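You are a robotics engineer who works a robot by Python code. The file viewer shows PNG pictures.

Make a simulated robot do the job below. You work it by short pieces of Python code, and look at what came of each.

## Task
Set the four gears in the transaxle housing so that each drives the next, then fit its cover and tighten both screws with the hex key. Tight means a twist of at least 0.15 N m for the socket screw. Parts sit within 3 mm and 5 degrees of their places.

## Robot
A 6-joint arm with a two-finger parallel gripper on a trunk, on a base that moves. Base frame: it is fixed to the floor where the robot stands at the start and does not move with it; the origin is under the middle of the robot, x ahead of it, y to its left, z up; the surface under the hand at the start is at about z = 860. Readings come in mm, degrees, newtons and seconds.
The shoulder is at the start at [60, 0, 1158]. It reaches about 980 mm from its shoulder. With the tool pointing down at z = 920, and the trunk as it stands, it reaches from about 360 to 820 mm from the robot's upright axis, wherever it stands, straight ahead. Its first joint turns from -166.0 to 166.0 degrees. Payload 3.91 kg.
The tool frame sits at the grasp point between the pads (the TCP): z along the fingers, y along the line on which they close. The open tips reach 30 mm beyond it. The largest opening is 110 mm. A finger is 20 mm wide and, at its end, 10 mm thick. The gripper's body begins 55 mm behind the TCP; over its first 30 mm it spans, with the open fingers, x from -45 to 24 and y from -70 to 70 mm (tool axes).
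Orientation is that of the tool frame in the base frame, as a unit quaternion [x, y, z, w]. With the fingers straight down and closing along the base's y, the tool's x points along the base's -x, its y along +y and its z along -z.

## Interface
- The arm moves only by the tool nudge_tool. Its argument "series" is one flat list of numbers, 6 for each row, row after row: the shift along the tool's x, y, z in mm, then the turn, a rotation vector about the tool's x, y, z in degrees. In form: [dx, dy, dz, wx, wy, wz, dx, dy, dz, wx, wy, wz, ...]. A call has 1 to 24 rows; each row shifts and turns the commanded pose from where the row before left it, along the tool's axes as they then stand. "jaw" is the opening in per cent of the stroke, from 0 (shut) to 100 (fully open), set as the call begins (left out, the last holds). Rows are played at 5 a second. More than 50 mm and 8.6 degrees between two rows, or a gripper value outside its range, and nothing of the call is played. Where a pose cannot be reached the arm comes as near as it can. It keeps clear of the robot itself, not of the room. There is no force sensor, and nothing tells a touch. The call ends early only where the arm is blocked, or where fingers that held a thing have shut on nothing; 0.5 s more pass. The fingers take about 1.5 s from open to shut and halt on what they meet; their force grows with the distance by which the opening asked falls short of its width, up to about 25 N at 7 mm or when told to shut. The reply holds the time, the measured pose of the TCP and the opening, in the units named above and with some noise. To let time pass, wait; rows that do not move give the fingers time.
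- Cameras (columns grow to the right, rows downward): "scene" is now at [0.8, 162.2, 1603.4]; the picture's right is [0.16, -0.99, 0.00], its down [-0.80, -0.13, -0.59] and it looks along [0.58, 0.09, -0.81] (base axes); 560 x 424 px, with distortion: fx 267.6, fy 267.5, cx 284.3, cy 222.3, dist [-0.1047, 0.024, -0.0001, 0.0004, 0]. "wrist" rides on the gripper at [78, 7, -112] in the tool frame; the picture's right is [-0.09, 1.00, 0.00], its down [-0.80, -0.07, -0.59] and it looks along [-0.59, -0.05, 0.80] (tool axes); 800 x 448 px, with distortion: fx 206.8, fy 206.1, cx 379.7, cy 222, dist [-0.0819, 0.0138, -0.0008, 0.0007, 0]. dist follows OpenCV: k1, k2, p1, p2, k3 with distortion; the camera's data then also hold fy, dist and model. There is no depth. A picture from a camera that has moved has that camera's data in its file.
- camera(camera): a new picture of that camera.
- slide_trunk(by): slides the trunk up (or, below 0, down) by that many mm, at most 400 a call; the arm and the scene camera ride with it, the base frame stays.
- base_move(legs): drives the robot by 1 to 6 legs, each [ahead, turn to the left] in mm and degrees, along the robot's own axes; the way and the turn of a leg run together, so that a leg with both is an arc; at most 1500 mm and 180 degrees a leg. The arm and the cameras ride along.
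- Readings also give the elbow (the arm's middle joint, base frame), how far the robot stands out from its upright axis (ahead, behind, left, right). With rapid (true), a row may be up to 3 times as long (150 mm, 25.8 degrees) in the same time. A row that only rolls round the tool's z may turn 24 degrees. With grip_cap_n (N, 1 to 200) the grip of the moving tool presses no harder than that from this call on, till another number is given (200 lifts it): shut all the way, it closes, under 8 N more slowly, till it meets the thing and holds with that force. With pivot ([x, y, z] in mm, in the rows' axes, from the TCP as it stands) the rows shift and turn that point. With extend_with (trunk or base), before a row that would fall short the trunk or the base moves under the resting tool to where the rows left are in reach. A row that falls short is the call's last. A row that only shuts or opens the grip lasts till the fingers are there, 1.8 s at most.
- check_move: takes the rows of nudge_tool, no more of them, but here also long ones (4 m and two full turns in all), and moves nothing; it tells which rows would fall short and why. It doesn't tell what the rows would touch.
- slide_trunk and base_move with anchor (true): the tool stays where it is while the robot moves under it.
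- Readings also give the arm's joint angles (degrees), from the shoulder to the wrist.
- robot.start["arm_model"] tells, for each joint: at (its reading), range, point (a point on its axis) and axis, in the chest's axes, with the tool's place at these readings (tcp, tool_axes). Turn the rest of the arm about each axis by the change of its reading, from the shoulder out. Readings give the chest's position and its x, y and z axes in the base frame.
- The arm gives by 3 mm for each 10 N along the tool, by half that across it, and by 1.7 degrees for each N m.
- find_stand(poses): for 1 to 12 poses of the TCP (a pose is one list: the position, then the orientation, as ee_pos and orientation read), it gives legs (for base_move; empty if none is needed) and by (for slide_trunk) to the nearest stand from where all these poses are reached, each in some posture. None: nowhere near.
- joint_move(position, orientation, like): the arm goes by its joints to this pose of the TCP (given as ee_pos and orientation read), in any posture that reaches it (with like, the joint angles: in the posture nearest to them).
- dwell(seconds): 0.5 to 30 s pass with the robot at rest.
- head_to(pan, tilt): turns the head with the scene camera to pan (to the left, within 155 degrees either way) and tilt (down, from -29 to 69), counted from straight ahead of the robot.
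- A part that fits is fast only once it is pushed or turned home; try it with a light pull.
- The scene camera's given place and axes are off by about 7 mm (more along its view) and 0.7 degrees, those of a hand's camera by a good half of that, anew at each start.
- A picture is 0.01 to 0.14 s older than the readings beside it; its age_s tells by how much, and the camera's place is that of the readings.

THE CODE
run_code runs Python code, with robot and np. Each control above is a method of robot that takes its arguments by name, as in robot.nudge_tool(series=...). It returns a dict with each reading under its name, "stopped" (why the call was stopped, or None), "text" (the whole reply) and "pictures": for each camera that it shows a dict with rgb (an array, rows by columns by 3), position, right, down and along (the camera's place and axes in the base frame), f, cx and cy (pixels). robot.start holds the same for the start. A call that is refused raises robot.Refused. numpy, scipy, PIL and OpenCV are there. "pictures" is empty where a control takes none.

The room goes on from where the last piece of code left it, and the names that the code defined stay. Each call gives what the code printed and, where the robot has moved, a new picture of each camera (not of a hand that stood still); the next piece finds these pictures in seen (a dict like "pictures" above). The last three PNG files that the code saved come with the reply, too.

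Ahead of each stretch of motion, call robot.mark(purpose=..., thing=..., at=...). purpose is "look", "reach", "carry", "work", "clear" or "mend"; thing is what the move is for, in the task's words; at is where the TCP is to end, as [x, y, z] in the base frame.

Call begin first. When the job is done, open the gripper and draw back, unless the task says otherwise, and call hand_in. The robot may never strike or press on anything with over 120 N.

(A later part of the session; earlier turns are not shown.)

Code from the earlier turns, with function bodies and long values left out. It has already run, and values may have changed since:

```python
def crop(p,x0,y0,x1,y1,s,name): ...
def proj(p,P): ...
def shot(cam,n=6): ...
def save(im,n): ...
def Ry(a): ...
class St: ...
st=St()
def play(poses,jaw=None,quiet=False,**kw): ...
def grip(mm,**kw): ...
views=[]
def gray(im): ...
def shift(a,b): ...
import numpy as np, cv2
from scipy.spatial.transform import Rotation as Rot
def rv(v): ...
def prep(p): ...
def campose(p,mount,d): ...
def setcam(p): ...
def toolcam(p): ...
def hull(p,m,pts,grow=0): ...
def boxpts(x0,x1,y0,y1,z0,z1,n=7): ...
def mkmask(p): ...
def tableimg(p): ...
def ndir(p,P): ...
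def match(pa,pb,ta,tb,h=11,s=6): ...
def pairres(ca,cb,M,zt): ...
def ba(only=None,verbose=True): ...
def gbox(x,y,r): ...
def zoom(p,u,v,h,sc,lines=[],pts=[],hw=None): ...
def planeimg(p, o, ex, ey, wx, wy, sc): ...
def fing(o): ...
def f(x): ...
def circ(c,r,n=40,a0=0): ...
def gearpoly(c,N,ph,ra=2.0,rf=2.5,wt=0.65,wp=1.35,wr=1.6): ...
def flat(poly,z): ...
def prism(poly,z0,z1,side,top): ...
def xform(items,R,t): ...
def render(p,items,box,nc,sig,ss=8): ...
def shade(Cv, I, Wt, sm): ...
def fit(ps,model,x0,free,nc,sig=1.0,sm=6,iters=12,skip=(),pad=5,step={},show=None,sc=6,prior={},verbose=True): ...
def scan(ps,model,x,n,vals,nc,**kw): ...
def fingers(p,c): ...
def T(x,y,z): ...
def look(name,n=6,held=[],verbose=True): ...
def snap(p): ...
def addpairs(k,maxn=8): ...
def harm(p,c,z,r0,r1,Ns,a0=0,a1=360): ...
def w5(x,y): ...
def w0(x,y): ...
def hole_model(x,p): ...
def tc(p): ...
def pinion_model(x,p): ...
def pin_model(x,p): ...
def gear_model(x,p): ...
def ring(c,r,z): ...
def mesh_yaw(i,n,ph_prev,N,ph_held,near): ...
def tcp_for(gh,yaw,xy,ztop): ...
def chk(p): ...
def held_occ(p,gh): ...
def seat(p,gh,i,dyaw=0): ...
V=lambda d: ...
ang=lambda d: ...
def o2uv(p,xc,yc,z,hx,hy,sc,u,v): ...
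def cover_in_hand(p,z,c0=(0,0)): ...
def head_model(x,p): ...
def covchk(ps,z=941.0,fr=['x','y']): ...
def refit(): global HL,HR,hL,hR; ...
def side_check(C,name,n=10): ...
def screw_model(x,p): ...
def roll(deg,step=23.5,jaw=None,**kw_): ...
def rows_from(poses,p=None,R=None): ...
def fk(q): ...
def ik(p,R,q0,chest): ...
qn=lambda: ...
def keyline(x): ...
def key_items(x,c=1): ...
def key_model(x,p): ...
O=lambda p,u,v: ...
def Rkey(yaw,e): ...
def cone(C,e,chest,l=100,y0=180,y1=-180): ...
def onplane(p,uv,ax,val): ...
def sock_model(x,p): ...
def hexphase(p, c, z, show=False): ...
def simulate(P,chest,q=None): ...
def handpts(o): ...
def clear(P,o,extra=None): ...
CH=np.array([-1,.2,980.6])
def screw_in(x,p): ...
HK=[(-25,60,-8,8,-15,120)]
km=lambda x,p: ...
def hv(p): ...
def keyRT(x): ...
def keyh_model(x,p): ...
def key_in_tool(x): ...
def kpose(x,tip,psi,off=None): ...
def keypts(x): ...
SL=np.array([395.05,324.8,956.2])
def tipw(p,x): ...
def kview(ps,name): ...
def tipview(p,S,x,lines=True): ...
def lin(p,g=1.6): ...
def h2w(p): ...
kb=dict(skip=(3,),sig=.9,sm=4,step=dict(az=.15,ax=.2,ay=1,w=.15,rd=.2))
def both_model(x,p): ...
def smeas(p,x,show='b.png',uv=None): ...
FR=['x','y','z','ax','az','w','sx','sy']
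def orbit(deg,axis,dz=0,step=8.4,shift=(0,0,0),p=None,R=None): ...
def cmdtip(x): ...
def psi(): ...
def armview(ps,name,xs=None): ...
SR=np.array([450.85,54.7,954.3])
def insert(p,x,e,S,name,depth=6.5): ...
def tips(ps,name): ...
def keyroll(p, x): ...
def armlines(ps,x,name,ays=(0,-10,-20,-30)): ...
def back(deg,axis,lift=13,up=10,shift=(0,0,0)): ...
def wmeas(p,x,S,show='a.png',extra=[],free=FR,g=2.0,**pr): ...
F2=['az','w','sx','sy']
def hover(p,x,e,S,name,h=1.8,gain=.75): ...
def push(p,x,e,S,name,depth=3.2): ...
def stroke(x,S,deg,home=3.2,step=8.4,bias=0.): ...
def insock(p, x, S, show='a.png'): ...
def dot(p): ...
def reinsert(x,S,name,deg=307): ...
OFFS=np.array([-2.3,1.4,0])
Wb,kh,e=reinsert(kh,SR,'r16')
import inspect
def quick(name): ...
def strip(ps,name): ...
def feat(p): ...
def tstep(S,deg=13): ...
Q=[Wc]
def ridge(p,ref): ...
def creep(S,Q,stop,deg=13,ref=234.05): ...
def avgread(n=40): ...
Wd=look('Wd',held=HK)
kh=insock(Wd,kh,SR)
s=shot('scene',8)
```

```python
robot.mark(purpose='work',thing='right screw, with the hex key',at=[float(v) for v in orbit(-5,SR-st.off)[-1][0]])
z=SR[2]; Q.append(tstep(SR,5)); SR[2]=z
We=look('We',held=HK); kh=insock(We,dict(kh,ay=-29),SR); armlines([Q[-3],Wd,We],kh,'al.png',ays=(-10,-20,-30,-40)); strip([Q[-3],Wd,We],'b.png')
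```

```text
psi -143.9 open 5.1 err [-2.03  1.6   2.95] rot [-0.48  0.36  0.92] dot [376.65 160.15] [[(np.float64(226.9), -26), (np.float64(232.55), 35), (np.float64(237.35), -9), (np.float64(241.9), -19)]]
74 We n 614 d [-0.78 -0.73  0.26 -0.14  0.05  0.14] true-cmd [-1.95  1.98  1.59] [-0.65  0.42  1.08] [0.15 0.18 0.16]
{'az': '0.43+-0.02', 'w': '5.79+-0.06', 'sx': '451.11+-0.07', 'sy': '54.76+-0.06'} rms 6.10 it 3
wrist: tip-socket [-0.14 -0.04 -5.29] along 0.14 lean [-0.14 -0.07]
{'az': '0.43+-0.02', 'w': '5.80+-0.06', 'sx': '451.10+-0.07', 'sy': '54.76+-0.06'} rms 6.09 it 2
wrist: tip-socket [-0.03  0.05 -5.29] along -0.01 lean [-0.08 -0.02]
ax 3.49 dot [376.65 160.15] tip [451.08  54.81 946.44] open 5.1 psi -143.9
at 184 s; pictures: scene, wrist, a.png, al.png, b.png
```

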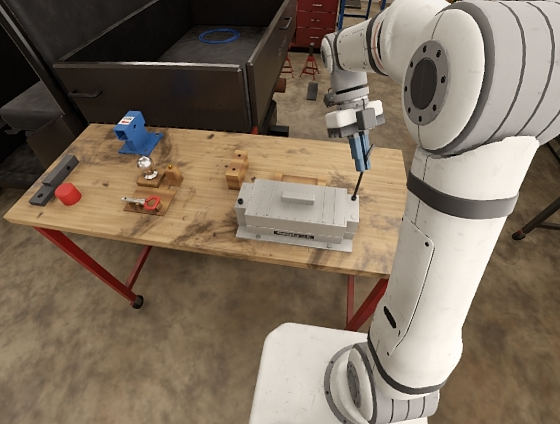

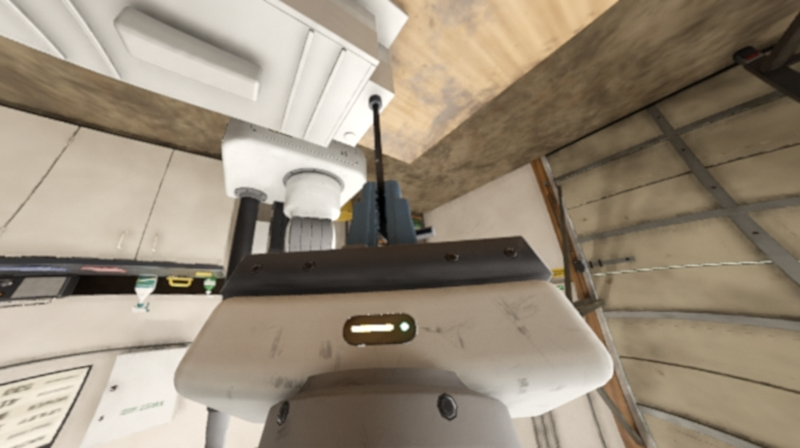

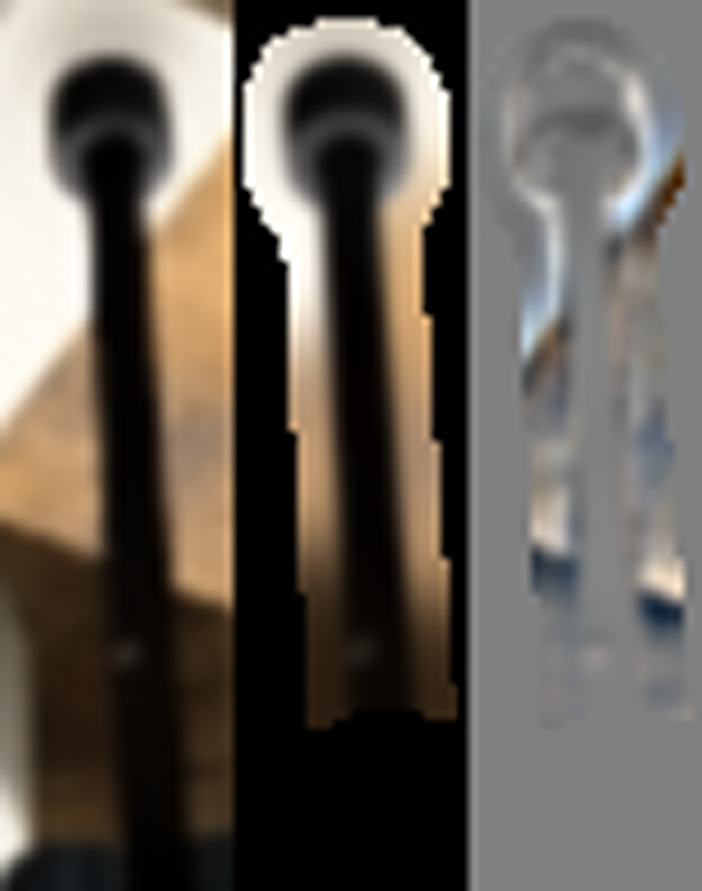

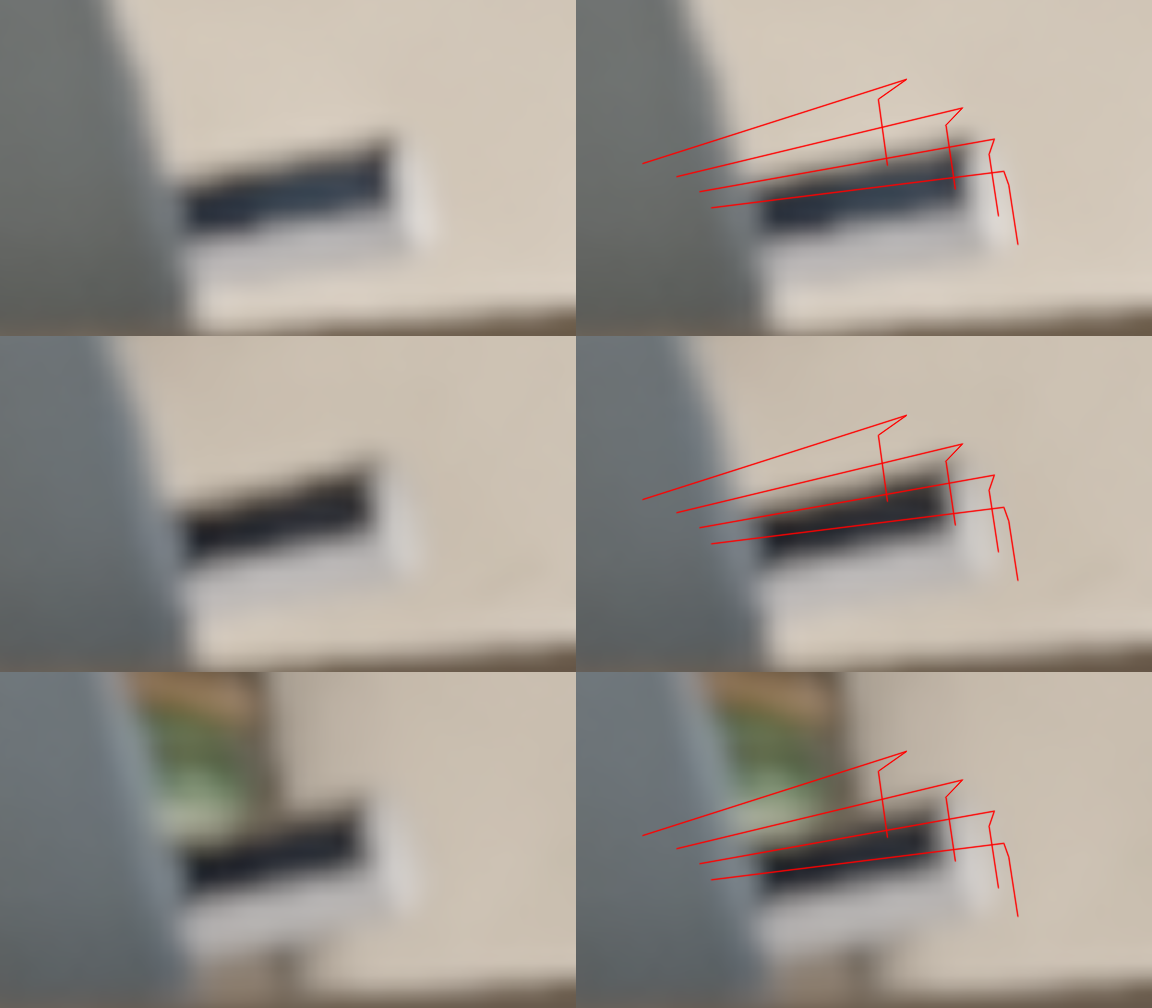

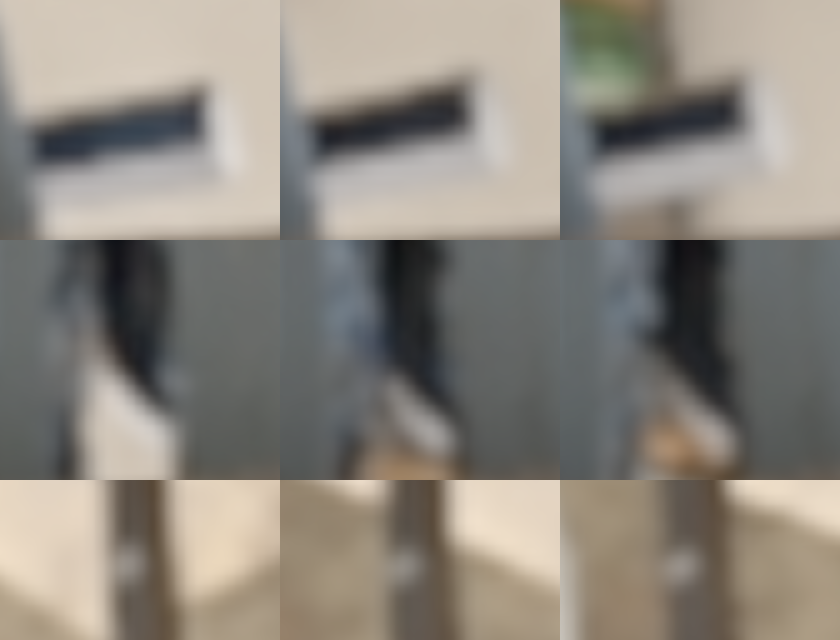

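```python
robot.mark(purpose='work',thing='right screw, with the hex key',at=[float(v) for v in orbit(-6,SR-st.off)[-1][0]])
z=SR[2]; Q.append(tstep(SR,6)); SR[2]=z; print(st.r['joint angles'])
Wf=look('Wf',held=HK); kh=insock(Wf,dict(kh,ay=-29),SR,show=None); strip([Q[-4],Wd,We,Wf],'b.png')
```

```text
psi -149.9 open 5.1 err [-2.25  1.99  2.87] rot [-0.57  0.55  0.8 ] dot [376.75 160.35] [[(np.float64(222.85), 16), (np.float64(226.5), -27), (np.float64(232.05), 25), (np.float64(236.7), -23), (np.float64(239.55), 9), (np.float64(242.05), -8)]]
[-13.6, 18.0, 0.0, 95.3, -9.9, 99.0, 163.6]
75 Wf n 689 d [-0.06 -0.28 -0.22 -0.22  0.03  0.17] true-cmd [-1.52  2.28  1.83] [-0.8   0.6   1.06] [0.13 0.17 0.14]
{'az': '0.49+-0.02', 'w': '5.78+-0.07', 'sx': '450.91+-0.07', 'sy': '54.69+-0.06'} rms 6.05 it 1
wrist: tip-socket [ 0.24  0.15 -5.03] along -0.28 lean [-0.22 -0.16]
{'az': '0.50+-0.02', 'w': '5.78+-0.07', 'sx': '450.93+-0.07', 'sy': '54.70+-0.06'} rms 6.04 it 1
wrist: tip-socket [-0.03  0.02 -5.03] along 0.01 lean [-0.36 -0.22]
ax 3.33 dot [376.75 160.35] tip [450.9   54.71 946.7 ] open 5.1 psi -149.9
at 185 s; pictures: scene, wrist, b.png
```

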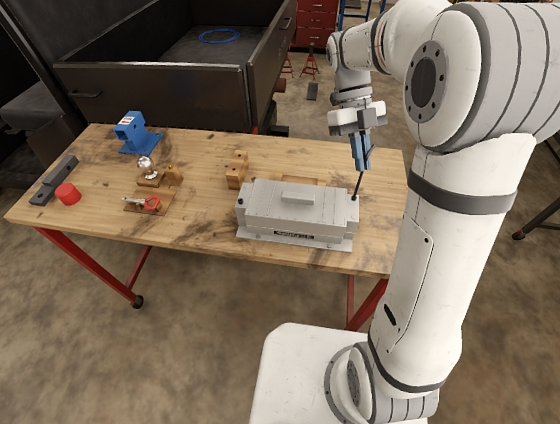

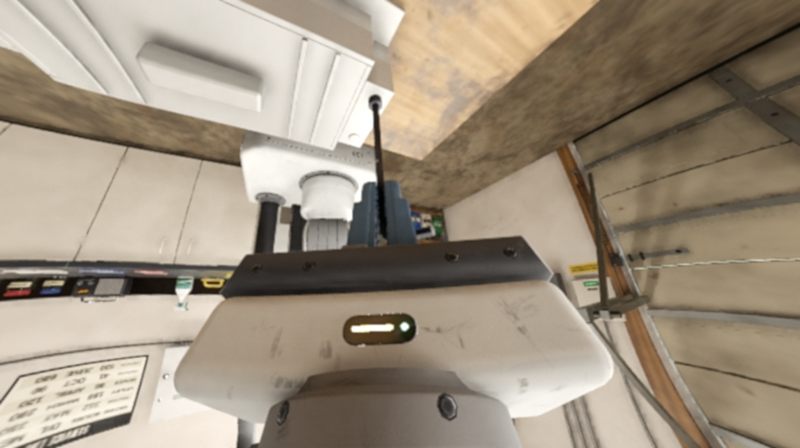

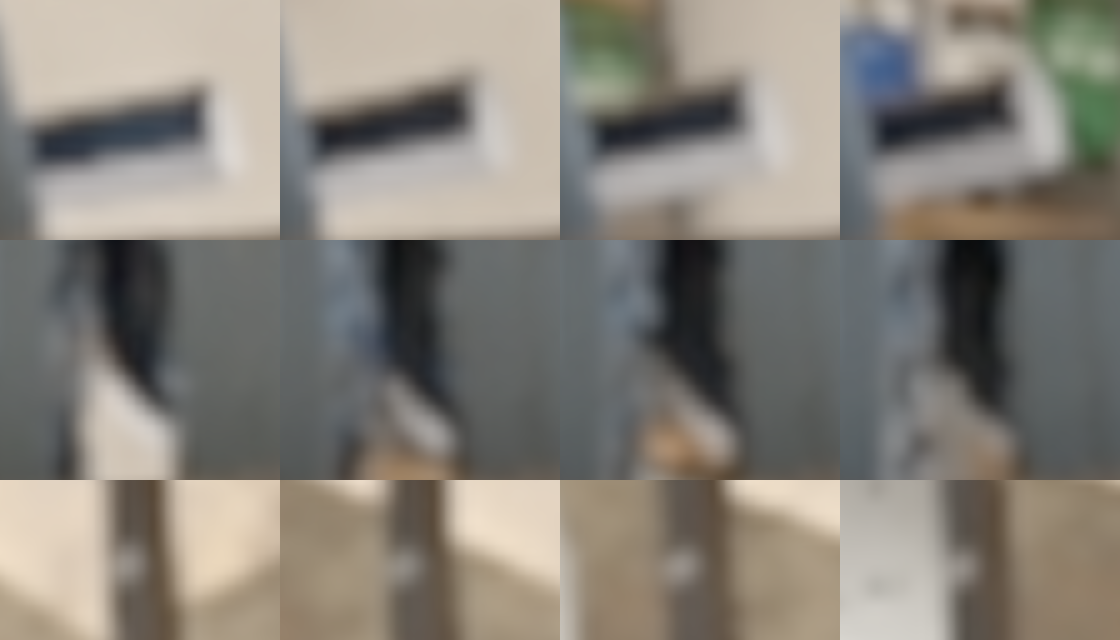

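```python
print(OFFS, CH if not isinstance(CH,dict) else CH)
kh=dict(kh,ay=-30)
P0=orbit(4,SR-st.off,0.5,step=8.4); P0=P0+[(P0[-1][0]+[0,0,d],P0[-1][1]) for d in (2,5,8,12)]
tt=key_in_tool(kh)[1]; t0=P0[-1][0]+P0[-1][1]@tt+st.off; ps0=ang(P0[-1][1][:,2]); print(t0,ps0)
n=24; w_=np.ones(n); w_[0]=w_[-1]=.5; f=np.cumsum(w_)/w_.sum(); t1=SL+[0,0,17]+st.off-OFFS
sm=lambda t:(lambda s:s*s*(3-2*s))(np.clip(t,0,1))
P1=[]
for t in f:
    tip=t0+(t1-t0)*sm((t-.02)/.96); tip[2]=t0[2]+(988-t0[2])*np.sin(min(1,t/.3)*np.pi/2)+(t1[2]-988)*sm((t-.7)/.3)
    P1.append(kpose(kh,tip,ps0+(187-ps0)*t))
print(clear(P1,5,keypts(kh)))
print(robot.check_move(series=rows_from([P0[-1]]+P1[1:]))['text'])
print(simulate(P0+P1,CH))
```

```text
[-2.3  1.4  0. ] [ -1.    0.2 980.6]
[450.99  55.52 957.66] -145.8584174041344
{'key-box': (17.6, 0), 'key-ears': (15.5, 0), 'key-sL': (17.1, 23), 'key-sR': (5.5, 0)}
every row is in reach
[[ -13.44   17.89   95.54  -10.13   97.96  162.33    0.  ]
 [ -13.89   17.68   95.8   -10.94   97.65  160.93    0.  ]
 [ -13.89   17.6    95.6   -10.94   97.93  160.88    0.  ]
 [ -13.89   17.47   95.3   -10.95   98.35  160.79    0.  ]
 [ -13.89   17.35   95.    -10.97   98.77  160.71    0.  ]
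 [ -13.89   17.19   94.58  -10.98   99.34  160.6     0.  ]
 [ -15.72   16.52   95.15  -14.01   98.79  156.18    0.  ]
 [ -19.03   14.01   97.58  -19.42   95.87  146.13    0.  ]
 [ -22.38   10.93  100.74  -24.18   91.96  136.54    0.  ]
 [ -25.66    7.43  104.37  -28.27   87.23  127.28    0.  ]
 [ -28.71    3.68  108.25  -31.66   81.82  118.12    0.  ]
 [ -31.37   -0.19  112.19  -34.27   75.78  108.8     0.  ]
 [ -33.46   -4.01  116.03  -35.95   69.14   98.97    0.  ]
 [ -34.76   -7.61  119.59  -36.39   61.96   88.12    0.  ]
 [ -35.11  -10.83  122.57  -34.95   54.47   75.42    0.  ]
 [ -34.37  -13.43  124.82  -30.65   47.04   59.83    0.  ]
 [ -32.61  -15.11  126.21  -22.16   40.49   40.02    0.  ]
 [ -30.11  -15.64  126.64   -8.78   36.29   15.28    0.  ]
 [ -27.36  -14.88  126.02    7.3    35.93  -12.14    0.  ]
 [ -24.93  -12.86  124.33   21.17   39.55  -37.33    0.  ]
 [ -23.23   -9.77  121.6    30.15   45.82  -57.57    0.  ]
 [ -22.47   -5.87  117.88   34.75   53.3   -73.38    0.  ]
 [ -22.63   -1.44  113.33   36.31   61.16  -86.13    0.  ]
 [ -23.59    3.3   108.22   35.94   68.88  -97.07    0.  ]
 [ -25.18    8.13  102.74   34.24   76.33 -106.97    0.  ]
 [ -27.24   12.85   97.06   31.56   83.47 -116.36    0.  ]
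 [ -29.62   17.26   91.41   28.06   90.22 -125.66    0.  ]
 [ -32.19   21.17   86.11   23.82   96.44 -135.25    0.  ]
 [ -34.83   24.36   81.51   18.81  101.89 -145.42    0.  ]
 [ -36.19   25.63   79.57   16.03  104.23 -150.76    0.  ]]
at 185 s; pictures: scene, wrist
```

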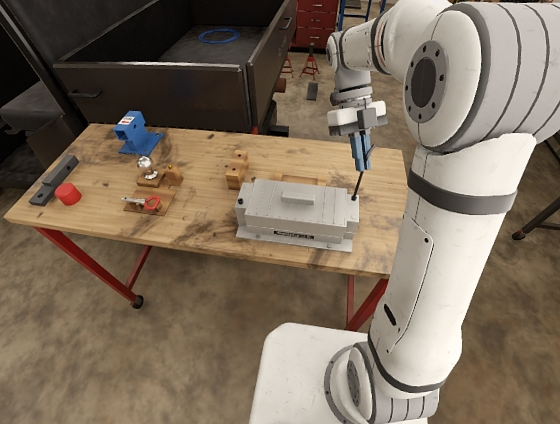

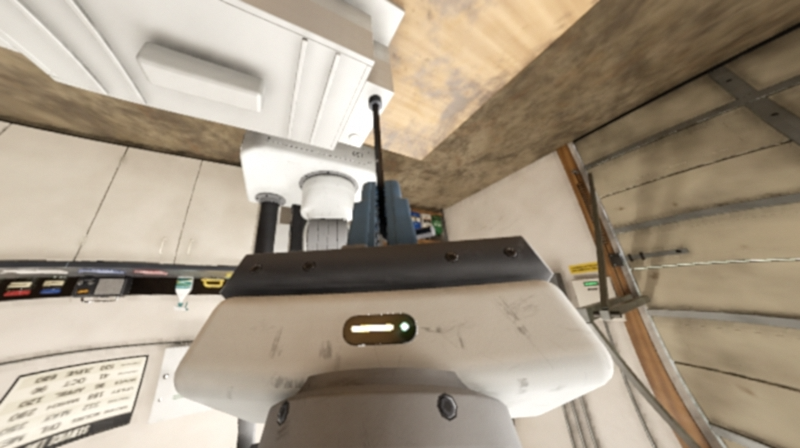

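```python
robot.mark(purpose='carry',thing='hex key, to the left screw',at=[float(v) for v in P1[-1][0]])
play(P0); q=quick('up'); print(dot(q),feat(q),q['open'])
if abs(dot(q)[1]-159.8)<1.6 and not st.r['stopped']:
    play(P1,rapid=True)
    L0=look('L0',held=HK); kh,e=wmeas(L0,kh,SL,ax=1.); print(dot(L0),kh); tips([L0],'b.png')
strip([Q[-4],Wf,q],'al.png')
```

```text
t 186.2 cmd [ 463.68   60.55 1077.53] err [-2.58  0.65 -7.83] rot err [0.37 0.25 0.16] open 5.3 j [-14.0, 16.8, 0.0, 96.3, -10.7, 98.1, 160.6] stopped None
[376.85 159.35] [[(np.float64(223.95), 8), (np.float64(226.95), -10), (np.float64(231.35), 30), (np.float64(236.05), -25)]] 5.3
t 191.4 cmd [ 410.21  325.09 1093.46] err [-1.21  1.51  1.84] rot err [-0.12 -0.1   0.17] open 5.0 j [-36.6, 25.3, 0.0, 79.7, 16.0, 104.3, -150.5] stopped None
76 L0 n 213 d [-0.11  0.17  0.18  0.   -0.02 -0.02] true-cmd [-1.81  1.34  1.37] [ 0.07 -0.1   0.19] [0.3  0.28 0.29]
{'x': '549.66+-0.10', 'y': '155.08+-0.15', 'z': '876.00+-0.36', 'ax': '6.34+-0.27', 'az': '0.26+-0.08', 'w': '5.81+-0.08', 'sx': '394.97+-0.07', 'sy': '324.47+-0.06'} rms 4.05 it 10
wrist: tip-socket [ 6.82  0.68 18.41] along -6.85 lean [3.11 0.2 ]
[376.85 156.45] {'x': np.float64(549.6560095087959), 'y': np.float64(155.07790678020586), 'z': np.float64(876.0033110378088), 'L': np.float64(136.56165326484665), 'S': np.float64(36.45279791899014), 'rb': np.float64(9.899206081615317), 'w': np.float64(5.810002569426225), 'ph': 0, 'az': np.float64(0.26284377237285744), 'ax': np.float64(6.341789360365648), 'ay': -30, 'rms': np.float64(4.053161481369735), 'yd': np.float64(66.94010384709102), 'rd': 1.5, 'sx': np.float64(394.97364937138394), 'sy': np.float64(324.4731596723876), 'sz': np.float64(956.2), 'kx': 0, 'ky': 0}
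at 191 s; pictures: scene, wrist, a.png, b.png, al.png
```

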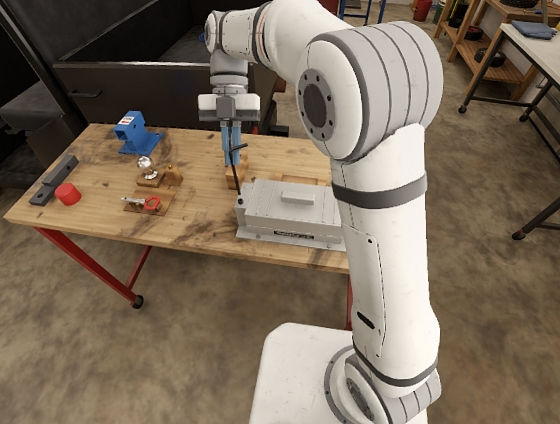

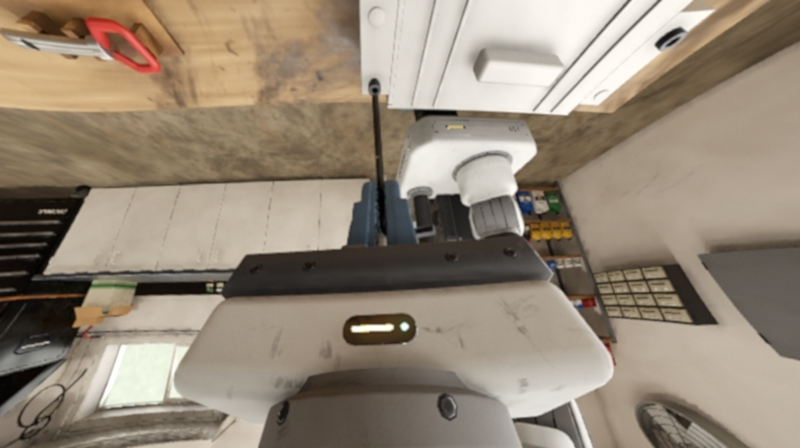

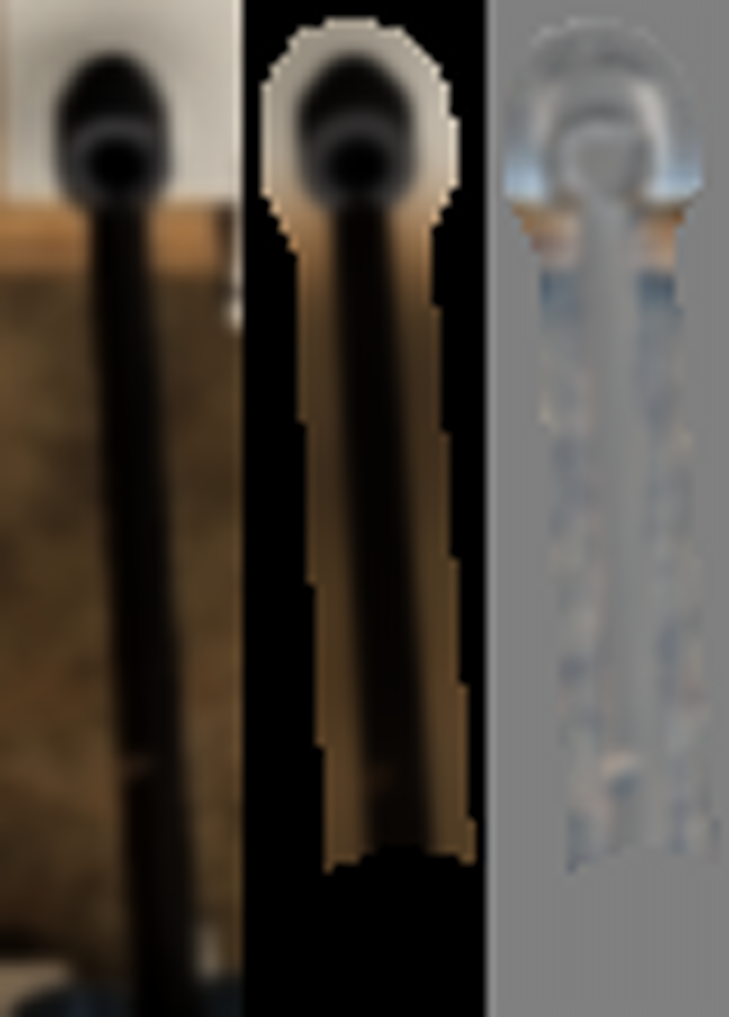

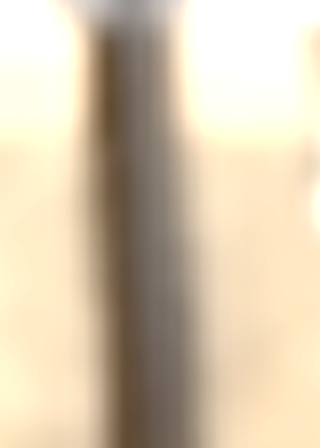

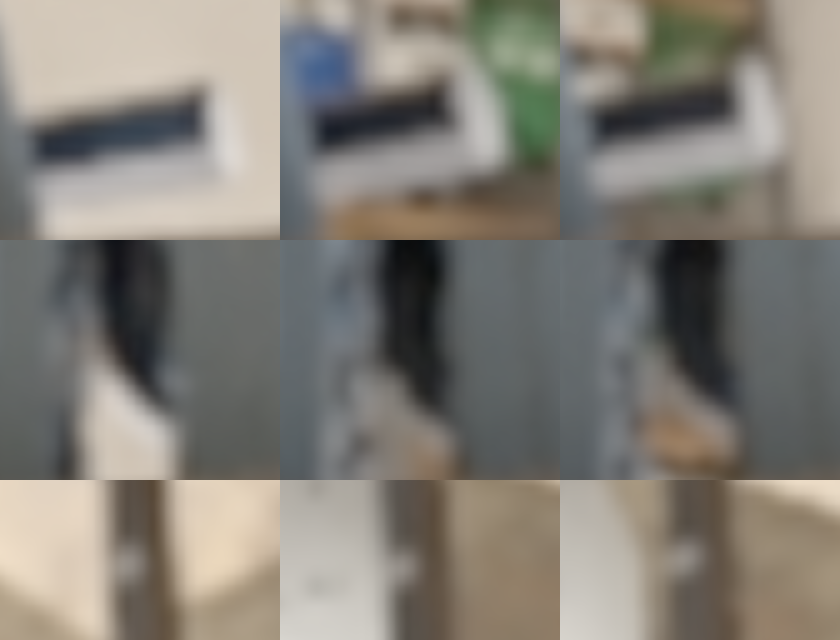

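```python
for l in st.log[-34:]:
    print('psi %.0f'%ang(l[1][:,2]),l[0],l[2]-l[0],Rot.from_matrix(l[3]@l[1].T).as_rotvec(degrees=True))
print(feat(L0)); strip([Wb,Wf,q,L0],'al.png'); kview([Wf,L0],'b.png')
s=shot('scene',8); crop(s,210,120,270,210,12,'s.png'); print(FR,F2,kb)
```

```text
psi -5 [ 440.97   54.91 1068.55] [-3.37  2.09  3.85] [-0.27 -0.34 -0.06]
psi -151 [ 464.89   59.3  1067.75] [-0.89  2.8   4.15] [-0.04  0.04  0.05]
psi 149 [ 464.31   46.6  1078.75] [-2.01  1.9   1.15] [-0.03  0.04  0.17]
psi 149 [ 463.37   46.25 1076.06] [-1.37  1.05  1.14] [-0.03  0.04  0.17]
psi 149 [ 463.3    46.52 1068.54] [-2.3   0.58  8.26] [0.11 0.12 0.15]
psi 156 [ 464.59   47.85 1071.74] [-1.89  1.25  4.76] [ 0.15  0.52 -0.14]
psi 86 [ 452.07   40.87 1071.74] [-2.67  0.13  4.56] [ 0.44 -0.2   0.31]
psi 94 [ 454.04   40.35 1076.94] [-2.94 -1.15  1.06] [ 0.09 -0.17 -0.22]
psi 94 [ 453.84   40.55 1072.44] [-3.44  0.25  1.56] [-0.15 -0.08  0.31]
psi -82 [ 452.25   66.2  1067.93] [-2.65  1.2   2.57] [-0.17  0.24  0.22]
psi -152 [ 465.04   58.95 1067.64] [-3.74  0.05  2.96] [ 0.03  0.34 -0.05]
psi 155 [ 464.16   47.18 1090.64] [-1.36  1.32  0.06] [-0.08  0.26  0.34]
psi 155 [ 462.51   48.59 1076.85] [-2.21  1.91  1.25] [0.05 0.12 0.06]
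psi 155 [ 462.63   48.83 1071.33] [-1.93  1.17  0.77] [0.05 0.12 0.06]
psi -23 [ 442.02   58.15 1067.24] [-2.32  2.15  1.26] [-0.15 -0.29 -0.02]
psi -152 [ 464.26   59.45 1066.79] [-2.16  0.45  2.61] [-0.12  0.46  0.26]
psi -152 [ 464.26   59.45 1078.79] [-1.46 -0.75  1.61] [-0.12  0.12  0.42]
psi 155 [ 463.64   48.73 1090.29] [-1.44  2.87  0.21] [-0.1  -0.19  0.18]
psi 155 [ 461.87   48.46 1075.26] [-2.17  1.84  1.14] [-0.02 -0.2   0.04]
psi 155 [ 461.94   48.45 1069.57] [-2.64  1.55  1.23] [ 0.21  0.   -0.14]
psi -15 [ 441.37   56.48 1065.5 ] [-1.77  2.02  1.6 ] [-0.23 -0.45  0.21]
psi -28 [ 442.36   59.11 1065.45] [-2.36  0.19  3.05] [-0.11 -0.33  0.37]
psi -42 [ 444.05   61.61 1065.4 ] [-1.45  0.29  3.5 ] [-0.38 -0.41  0.09]
psi -55 [ 446.28   63.63 1065.35] [-2.28  1.47  1.95] [-0.49 -0.22  0.2 ]
psi -69 [ 448.94   65.06 1065.31] [-2.04  0.64  3.29] [-0.57 -0.07  0.29]
psi -83 [ 451.86   65.8  1065.26] [-2.66  2.1   3.74] [-0.36  0.19  0.08]
psi -97 [ 454.87   65.82 1065.21] [-1.77  1.38  2.39] [-0.34  0.17  0.05]
psi -111 [ 457.8    65.12 1065.16] [-2.6   0.78  2.74] [-0.25  0.11  0.1 ]
psi -125 [ 460.48   63.73 1065.11] [-1.78  1.17  3.39] [-0.69  0.13  0.19]
psi -139 [ 462.74   61.74 1065.06] [-2.24  2.26  3.64] [-0.22  0.3   0.66]
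psi -144 [ 463.43   60.9  1065.05] [-2.03  1.6   2.95] [-0.48  0.36  0.92]
psi -150 [ 464.15   59.81 1065.03] [-2.25  1.99  2.87] [-0.57  0.55  0.8 ]
psi -146 [ 463.68   60.55 1077.53] [-2.58  0.65 -7.83] [0.37 0.25 0.16]
psi -173 [ 410.21  325.09 1093.46] [-1.21  1.51  1.84] [-0.12 -0.1   0.17]
[[(np.float64(226.7), -12), (np.float64(231.2), 32), (np.float64(235.7), -27)]]
['x', 'y', 'z', 'ax', 'az', 'w', 'sx', 'sy'] ['az', 'w', 'sx', 'sy'] {'skip': (3,), 'sig': 0.9, 'sm': 4, 'step': {'az': 0.15, 'ax': 0.2, 'ay': 1, 'w': 0.15, 'rd': 0.2}}
at 191 s; pictures: al.png, b.png, s.png
```

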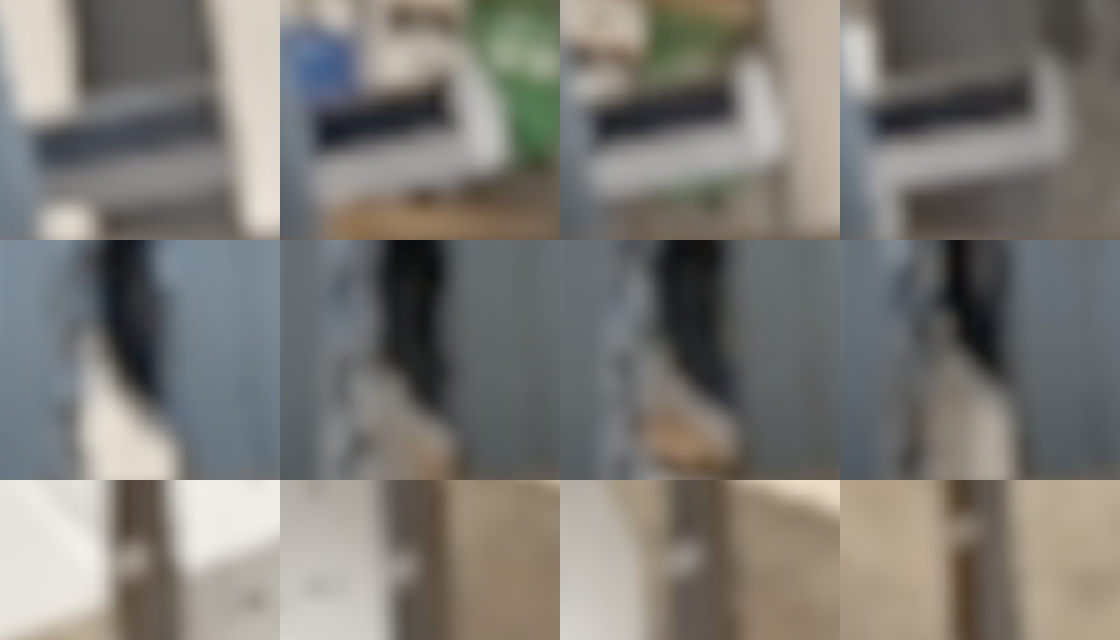

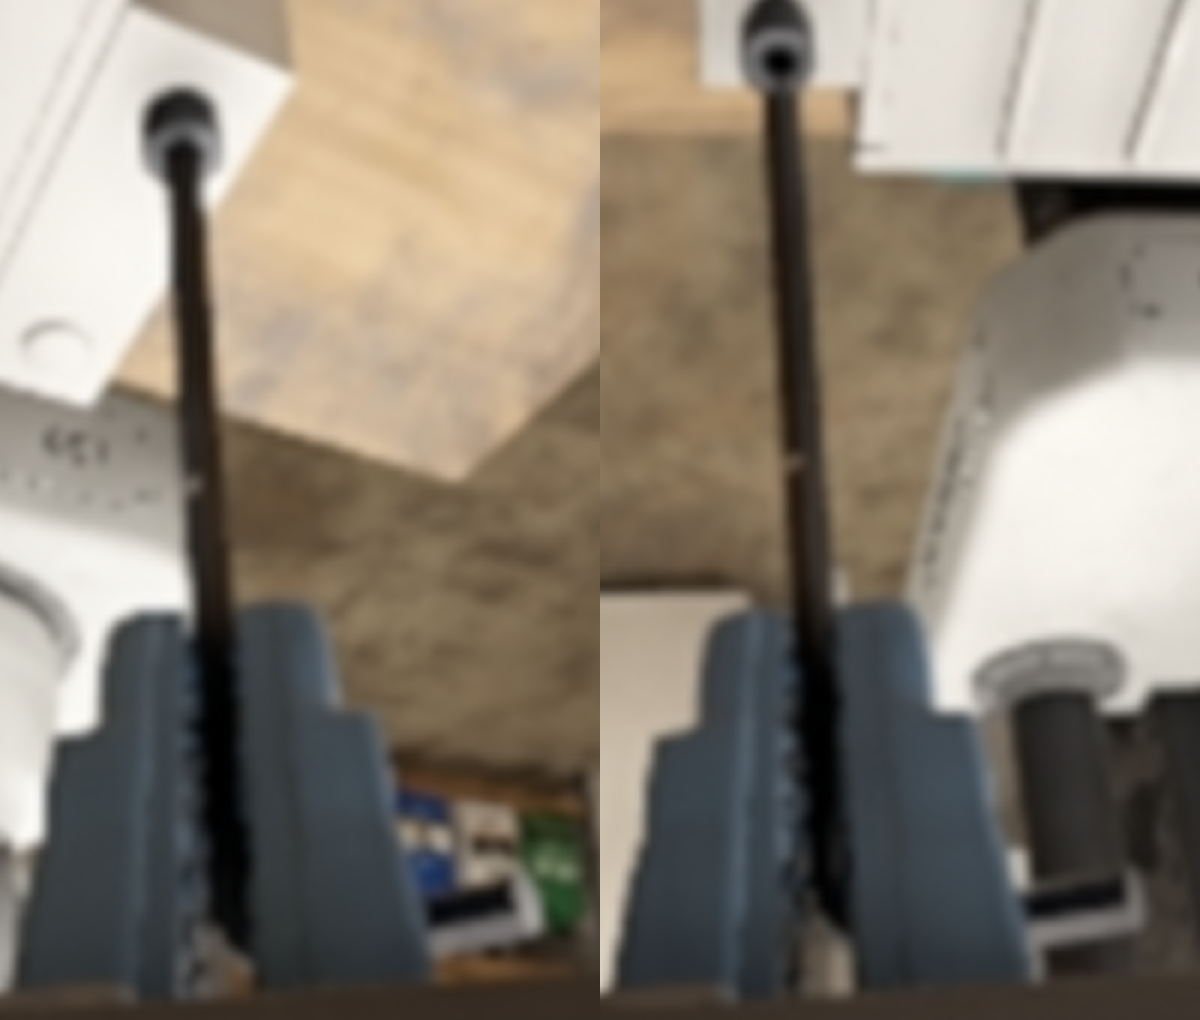

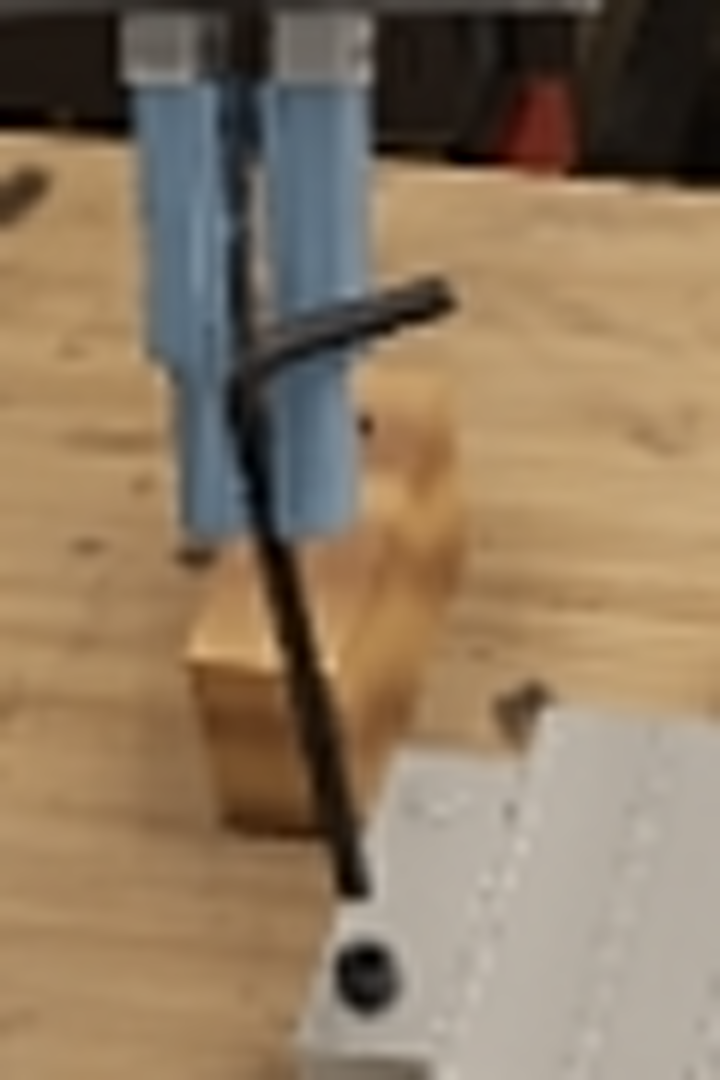

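```python
SL[:2]=[394.9,324.55]
res=[]
for dy in (0,1.5,3):
    x,e=wmeas(L0,dict(kh,y=155.02+dy,ay=-25,ax=6.3-dy*.35),SL,ax=1.,y=.05,show='a.png' if dy==1.5 else None)
    es=smeas(L0,x,uv=(210+366/12-.5,120+976/12-.5),show='b.png' if dy==1.5 else None); res.append(x)
    R_,t_=keyRT(x); print('   dy',dy,'dot model',proj(hv(L0),(np.array([[0,x['yd'],2.5]])@R_.T+t_)))
R_,t_=keyRT(dict(kh,y=155.01,z=875.55,ax=2.84,ay=-21,az=.13)); print('dot model before',proj(hv(Wb),(np.array([[0,kh['yd'],2.5]])@R_.T+t_)),dot(Wb))
armlines([L0],res[1],'al.png',ays=(-10,-20,-30,-40))
```

```text
{'x': '549.61+-0.10', 'y': '155.02+-0.05', 'z': '876.23+-0.36', 'ax': '6.39+-0.27', 'az': '0.27+-0.08', 'w': '5.76+-0.08', 'sx': '394.98+-0.07', 'sy': '324.48+-0.06'} rms 4.07 it 4
wrist: tip-socket [ 7.13  0.76 18.45] along -7.17 lean [3.16 0.21]
{'sx': '395.20+-0.68', 'sy': '324.80+-0.37', 'kx': '-4.06+-0.86', 'ky': '-0.06+-0.45'} rms 7.31 it 20
scene: tip-socket [ 2.85  0.38 18.45] lateral -0.77 vs wrist -2.11
   dy 0 dot model [[376.96 158.14]]
{'x': '549.59+-0.10', 'y': '156.52+-0.05', 'z': '876.08+-0.37', 'ax': '5.87+-0.27', 'az': '0.29+-0.08', 'w': '5.79+-0.08', 'sx': '394.98+-0.06', 'sy': '324.49+-0.06'} rms 4.04 it 7
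wrist: tip-socket [ 5.92  0.66 16.92] along -5.95 lean [2.63 0.17]
{'sx': '394.81+-0.68', 'sy': '324.71+-0.38', 'kx': '-1.65+-0.80', 'ky': '0.59+-0.43'} rms 7.35 it 12
scene: tip-socket [ 4.45  1.03 16.92] lateral -0.81 vs wrist -1.73
   dy 1.5 dot model [[376.9  157.04]]
{'x': '549.57+-0.11', 'y': '158.02+-0.05', 'z': '875.82+-0.36', 'ax': '5.37+-0.27', 'az': '0.32+-0.08', 'w': '5.83+-0.08', 'sx': '394.98+-0.07', 'sy': '324.49+-0.06'} rms 4.07 it 4
wrist: tip-socket [ 4.65  0.55 15.4 ] along -4.68 lean [2.14 0.13]
{'sx': '394.80+-0.64', 'sy': '324.74+-0.37', 'kx': '0.59+-0.84', 'ky': '1.12+-0.44'} rms 7.34 it 7
scene: tip-socket [ 5.42  1.42 15.4 ] lateral -0.83 vs wrist -1.33
   dy 3 dot model [[376.85 156.04]]
dot model before [[377.62 160.19]] [377.55 159.55]
at 191 s; pictures: a.png, b.png, al.png
```

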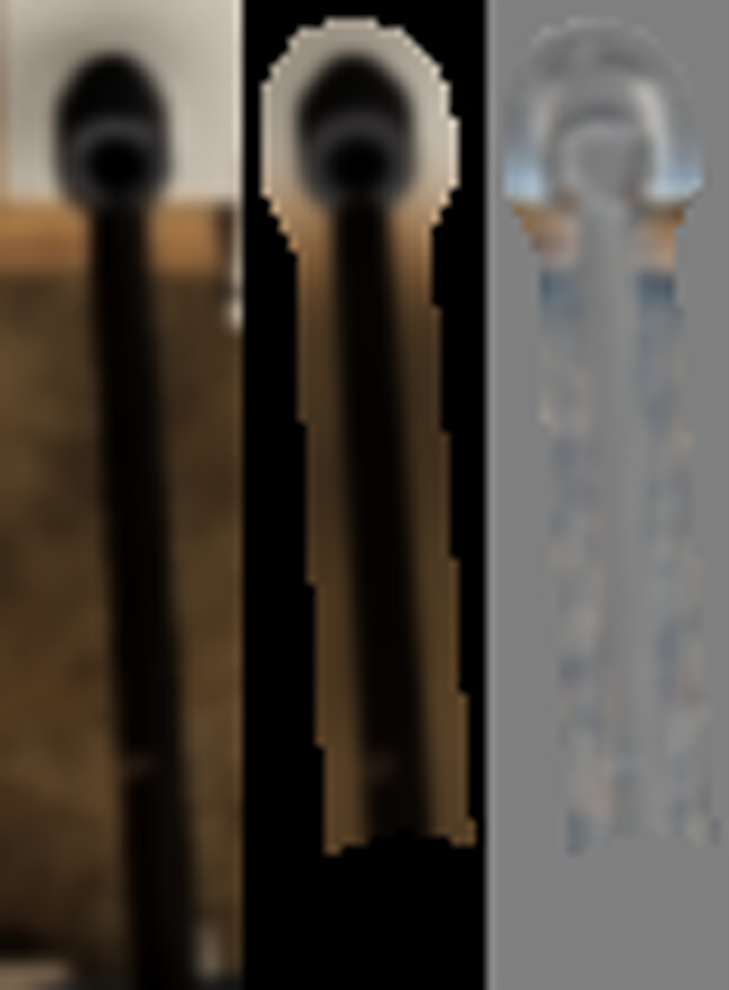

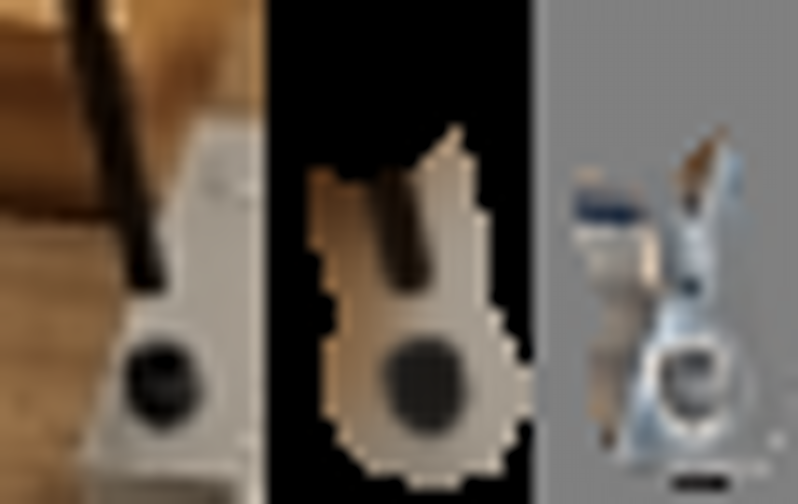

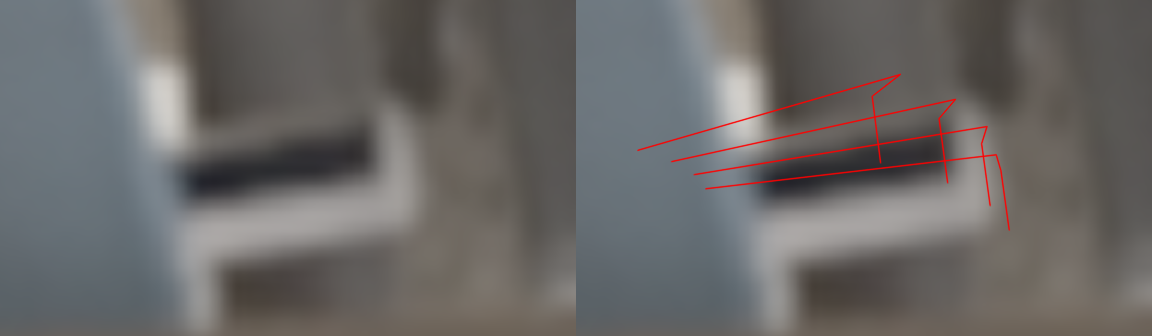

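```python
kh,e=wmeas(L0,dict(kh,y=155.02+2.3,ay=-25,ax=5.6),SL,ax=1.,y=.05,show=None)
def tipto(x,tip,ps,n=4,lead=1.5):
    tt=key_in_tool(x)[1]; t0=cmdtip(x); R1=kpose(x,tip,ps)[1]; w=Rot.from_matrix(R1@st.R.T).as_rotvec(degrees=True); P=[]
    for f in np.arange(1,n+1)/n:
        g=min(1,lead*f); R=rv(w*g)@st.R; t=t0+(tip-t0)*[g,g,f]; P.append((t-R@tt,R))
    return P
P=tipto(kh,cmdtip(kh)-e*[.95,.95,1]+[0,0,2.2],190)
robot.mark(purpose='carry',thing='hex key, into the left screw',at=[float(v) for v in P[-1][0]-[0,0,5]])
play(P)
L1=look('L1',held=HK); kh,e=wmeas(L1,kh,SL,free=F2); smeas(L1,kh)
```

```text
{'x': '549.58+-0.10', 'y': '157.32+-0.05', 'z': '875.91+-0.36', 'ax': '5.63+-0.27', 'az': '0.30+-0.08', 'w': '5.82+-0.08', 'sx': '394.98+-0.07', 'sy': '324.49+-0.06'} rms 4.05 it 15
wrist: tip-socket [ 5.27  0.6  16.11] along -5.31 lean [2.4  0.15]
t 192.7 cmd [ 410.02  325.38 1079.11] err [-1.22  2.22  1.59] rot err [ 0.17  0.34 -0.15] open 5.0 j [-36.5, 27.2, 0.0, 79.9, 16.2, 105.1, -153.5] stopped None
77 L1 n 224 d [-0.05  0.22  0.46 -0.01 -0.03 -0.1 ] true-cmd [-1.7   1.21  0.85] [ 0.29  0.37 -0.15] [0.27 0.24 0.27]
{'az': '0.34+-0.04', 'w': '5.83+-0.09', 'sx': '395.06+-0.07', 'sy': '324.69+-0.06'} rms 4.35 it 2
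wrist: tip-socket [-0.73  0.31  1.78] along 0.67 lean [-0.38  0.33]
{'sx': '396.11+-0.40', 'sy': '325.26+-0.29', 'kx': '0.06+-2.16', 'ky': '1.16+-0.93'} rms 6.48 it 20
scene: tip-socket [-1.72  0.9   1.78] lateral 1.5 vs wrist 0.57
at 193 s; pictures: scene, wrist, a.png, b.png
```

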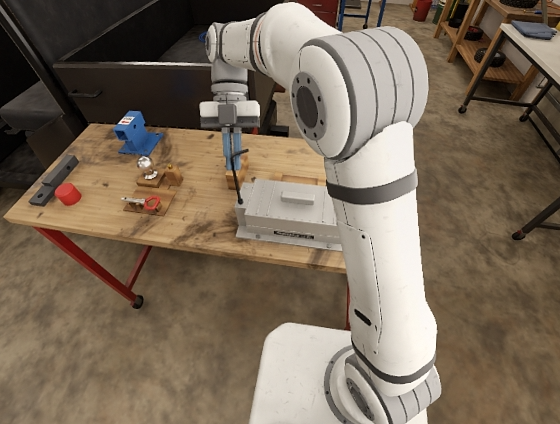

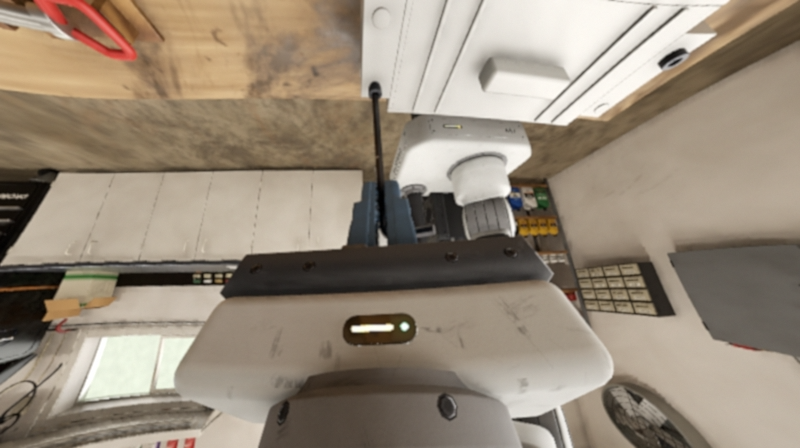

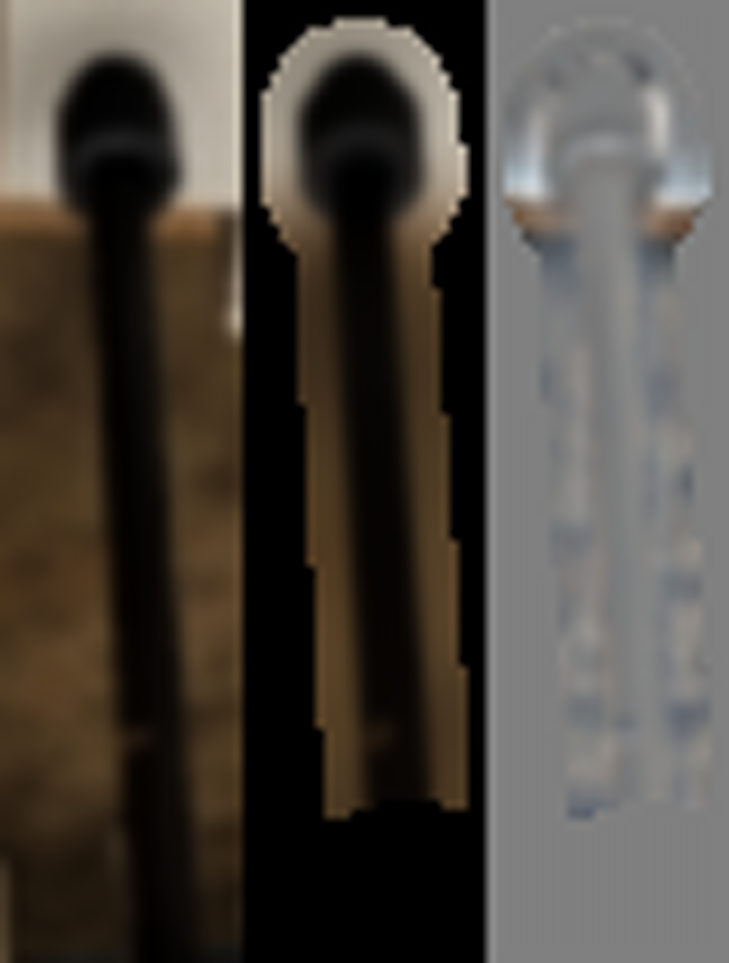

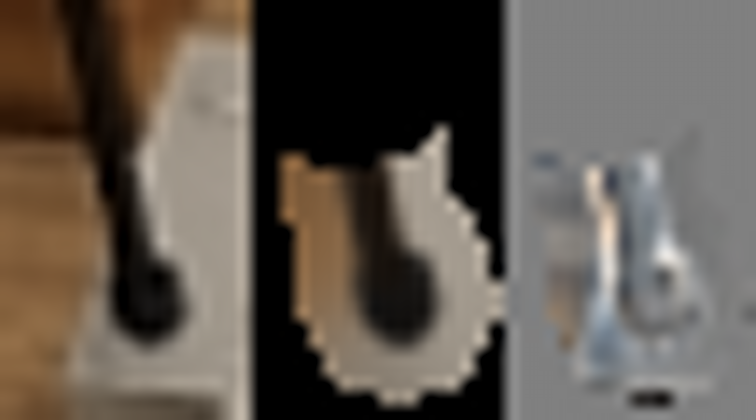

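```python
def tips(ps,name): save(np.hstack([np.clip(zoom(p,376,95,16,14,hw=10)/130.,0,1)**.7*255 for p in ps]),name)
robot.mark(purpose='work',thing='hex key, into the left screw',at=[float(v) for v in st.p-[0,0,4.5]])
L2,kh,e=push(L1,kh,e*[1.5,1.5,1],SL,'L2',depth=2.8); tips([L0,L1,L2],'b.png'); print(st.m-st.p)
```

```text
78 L2 n 263 d [ 0.39  0.07  0.32  0.01  0.01 -0.1 ] true-cmd [-2.02  0.67  4.23] [ 0.31  0.43 -0.14] [0.25 0.23 0.26]
{'az': '0.34+-0.04', 'w': '5.85+-0.09', 'sx': '395.04+-0.08', 'sy': '324.65+-0.05'} rms 4.46 it 1
wrist: tip-socket [-0.6  -0.38  0.6 ] along 0.65 lean [-0.43  0.35]
dot [376.85 156.45] tip [394.44 324.28 956.8 ] open 5.0
[-2.07  0.25  4.17]
at 194 s; pictures: scene, wrist, b.png
```

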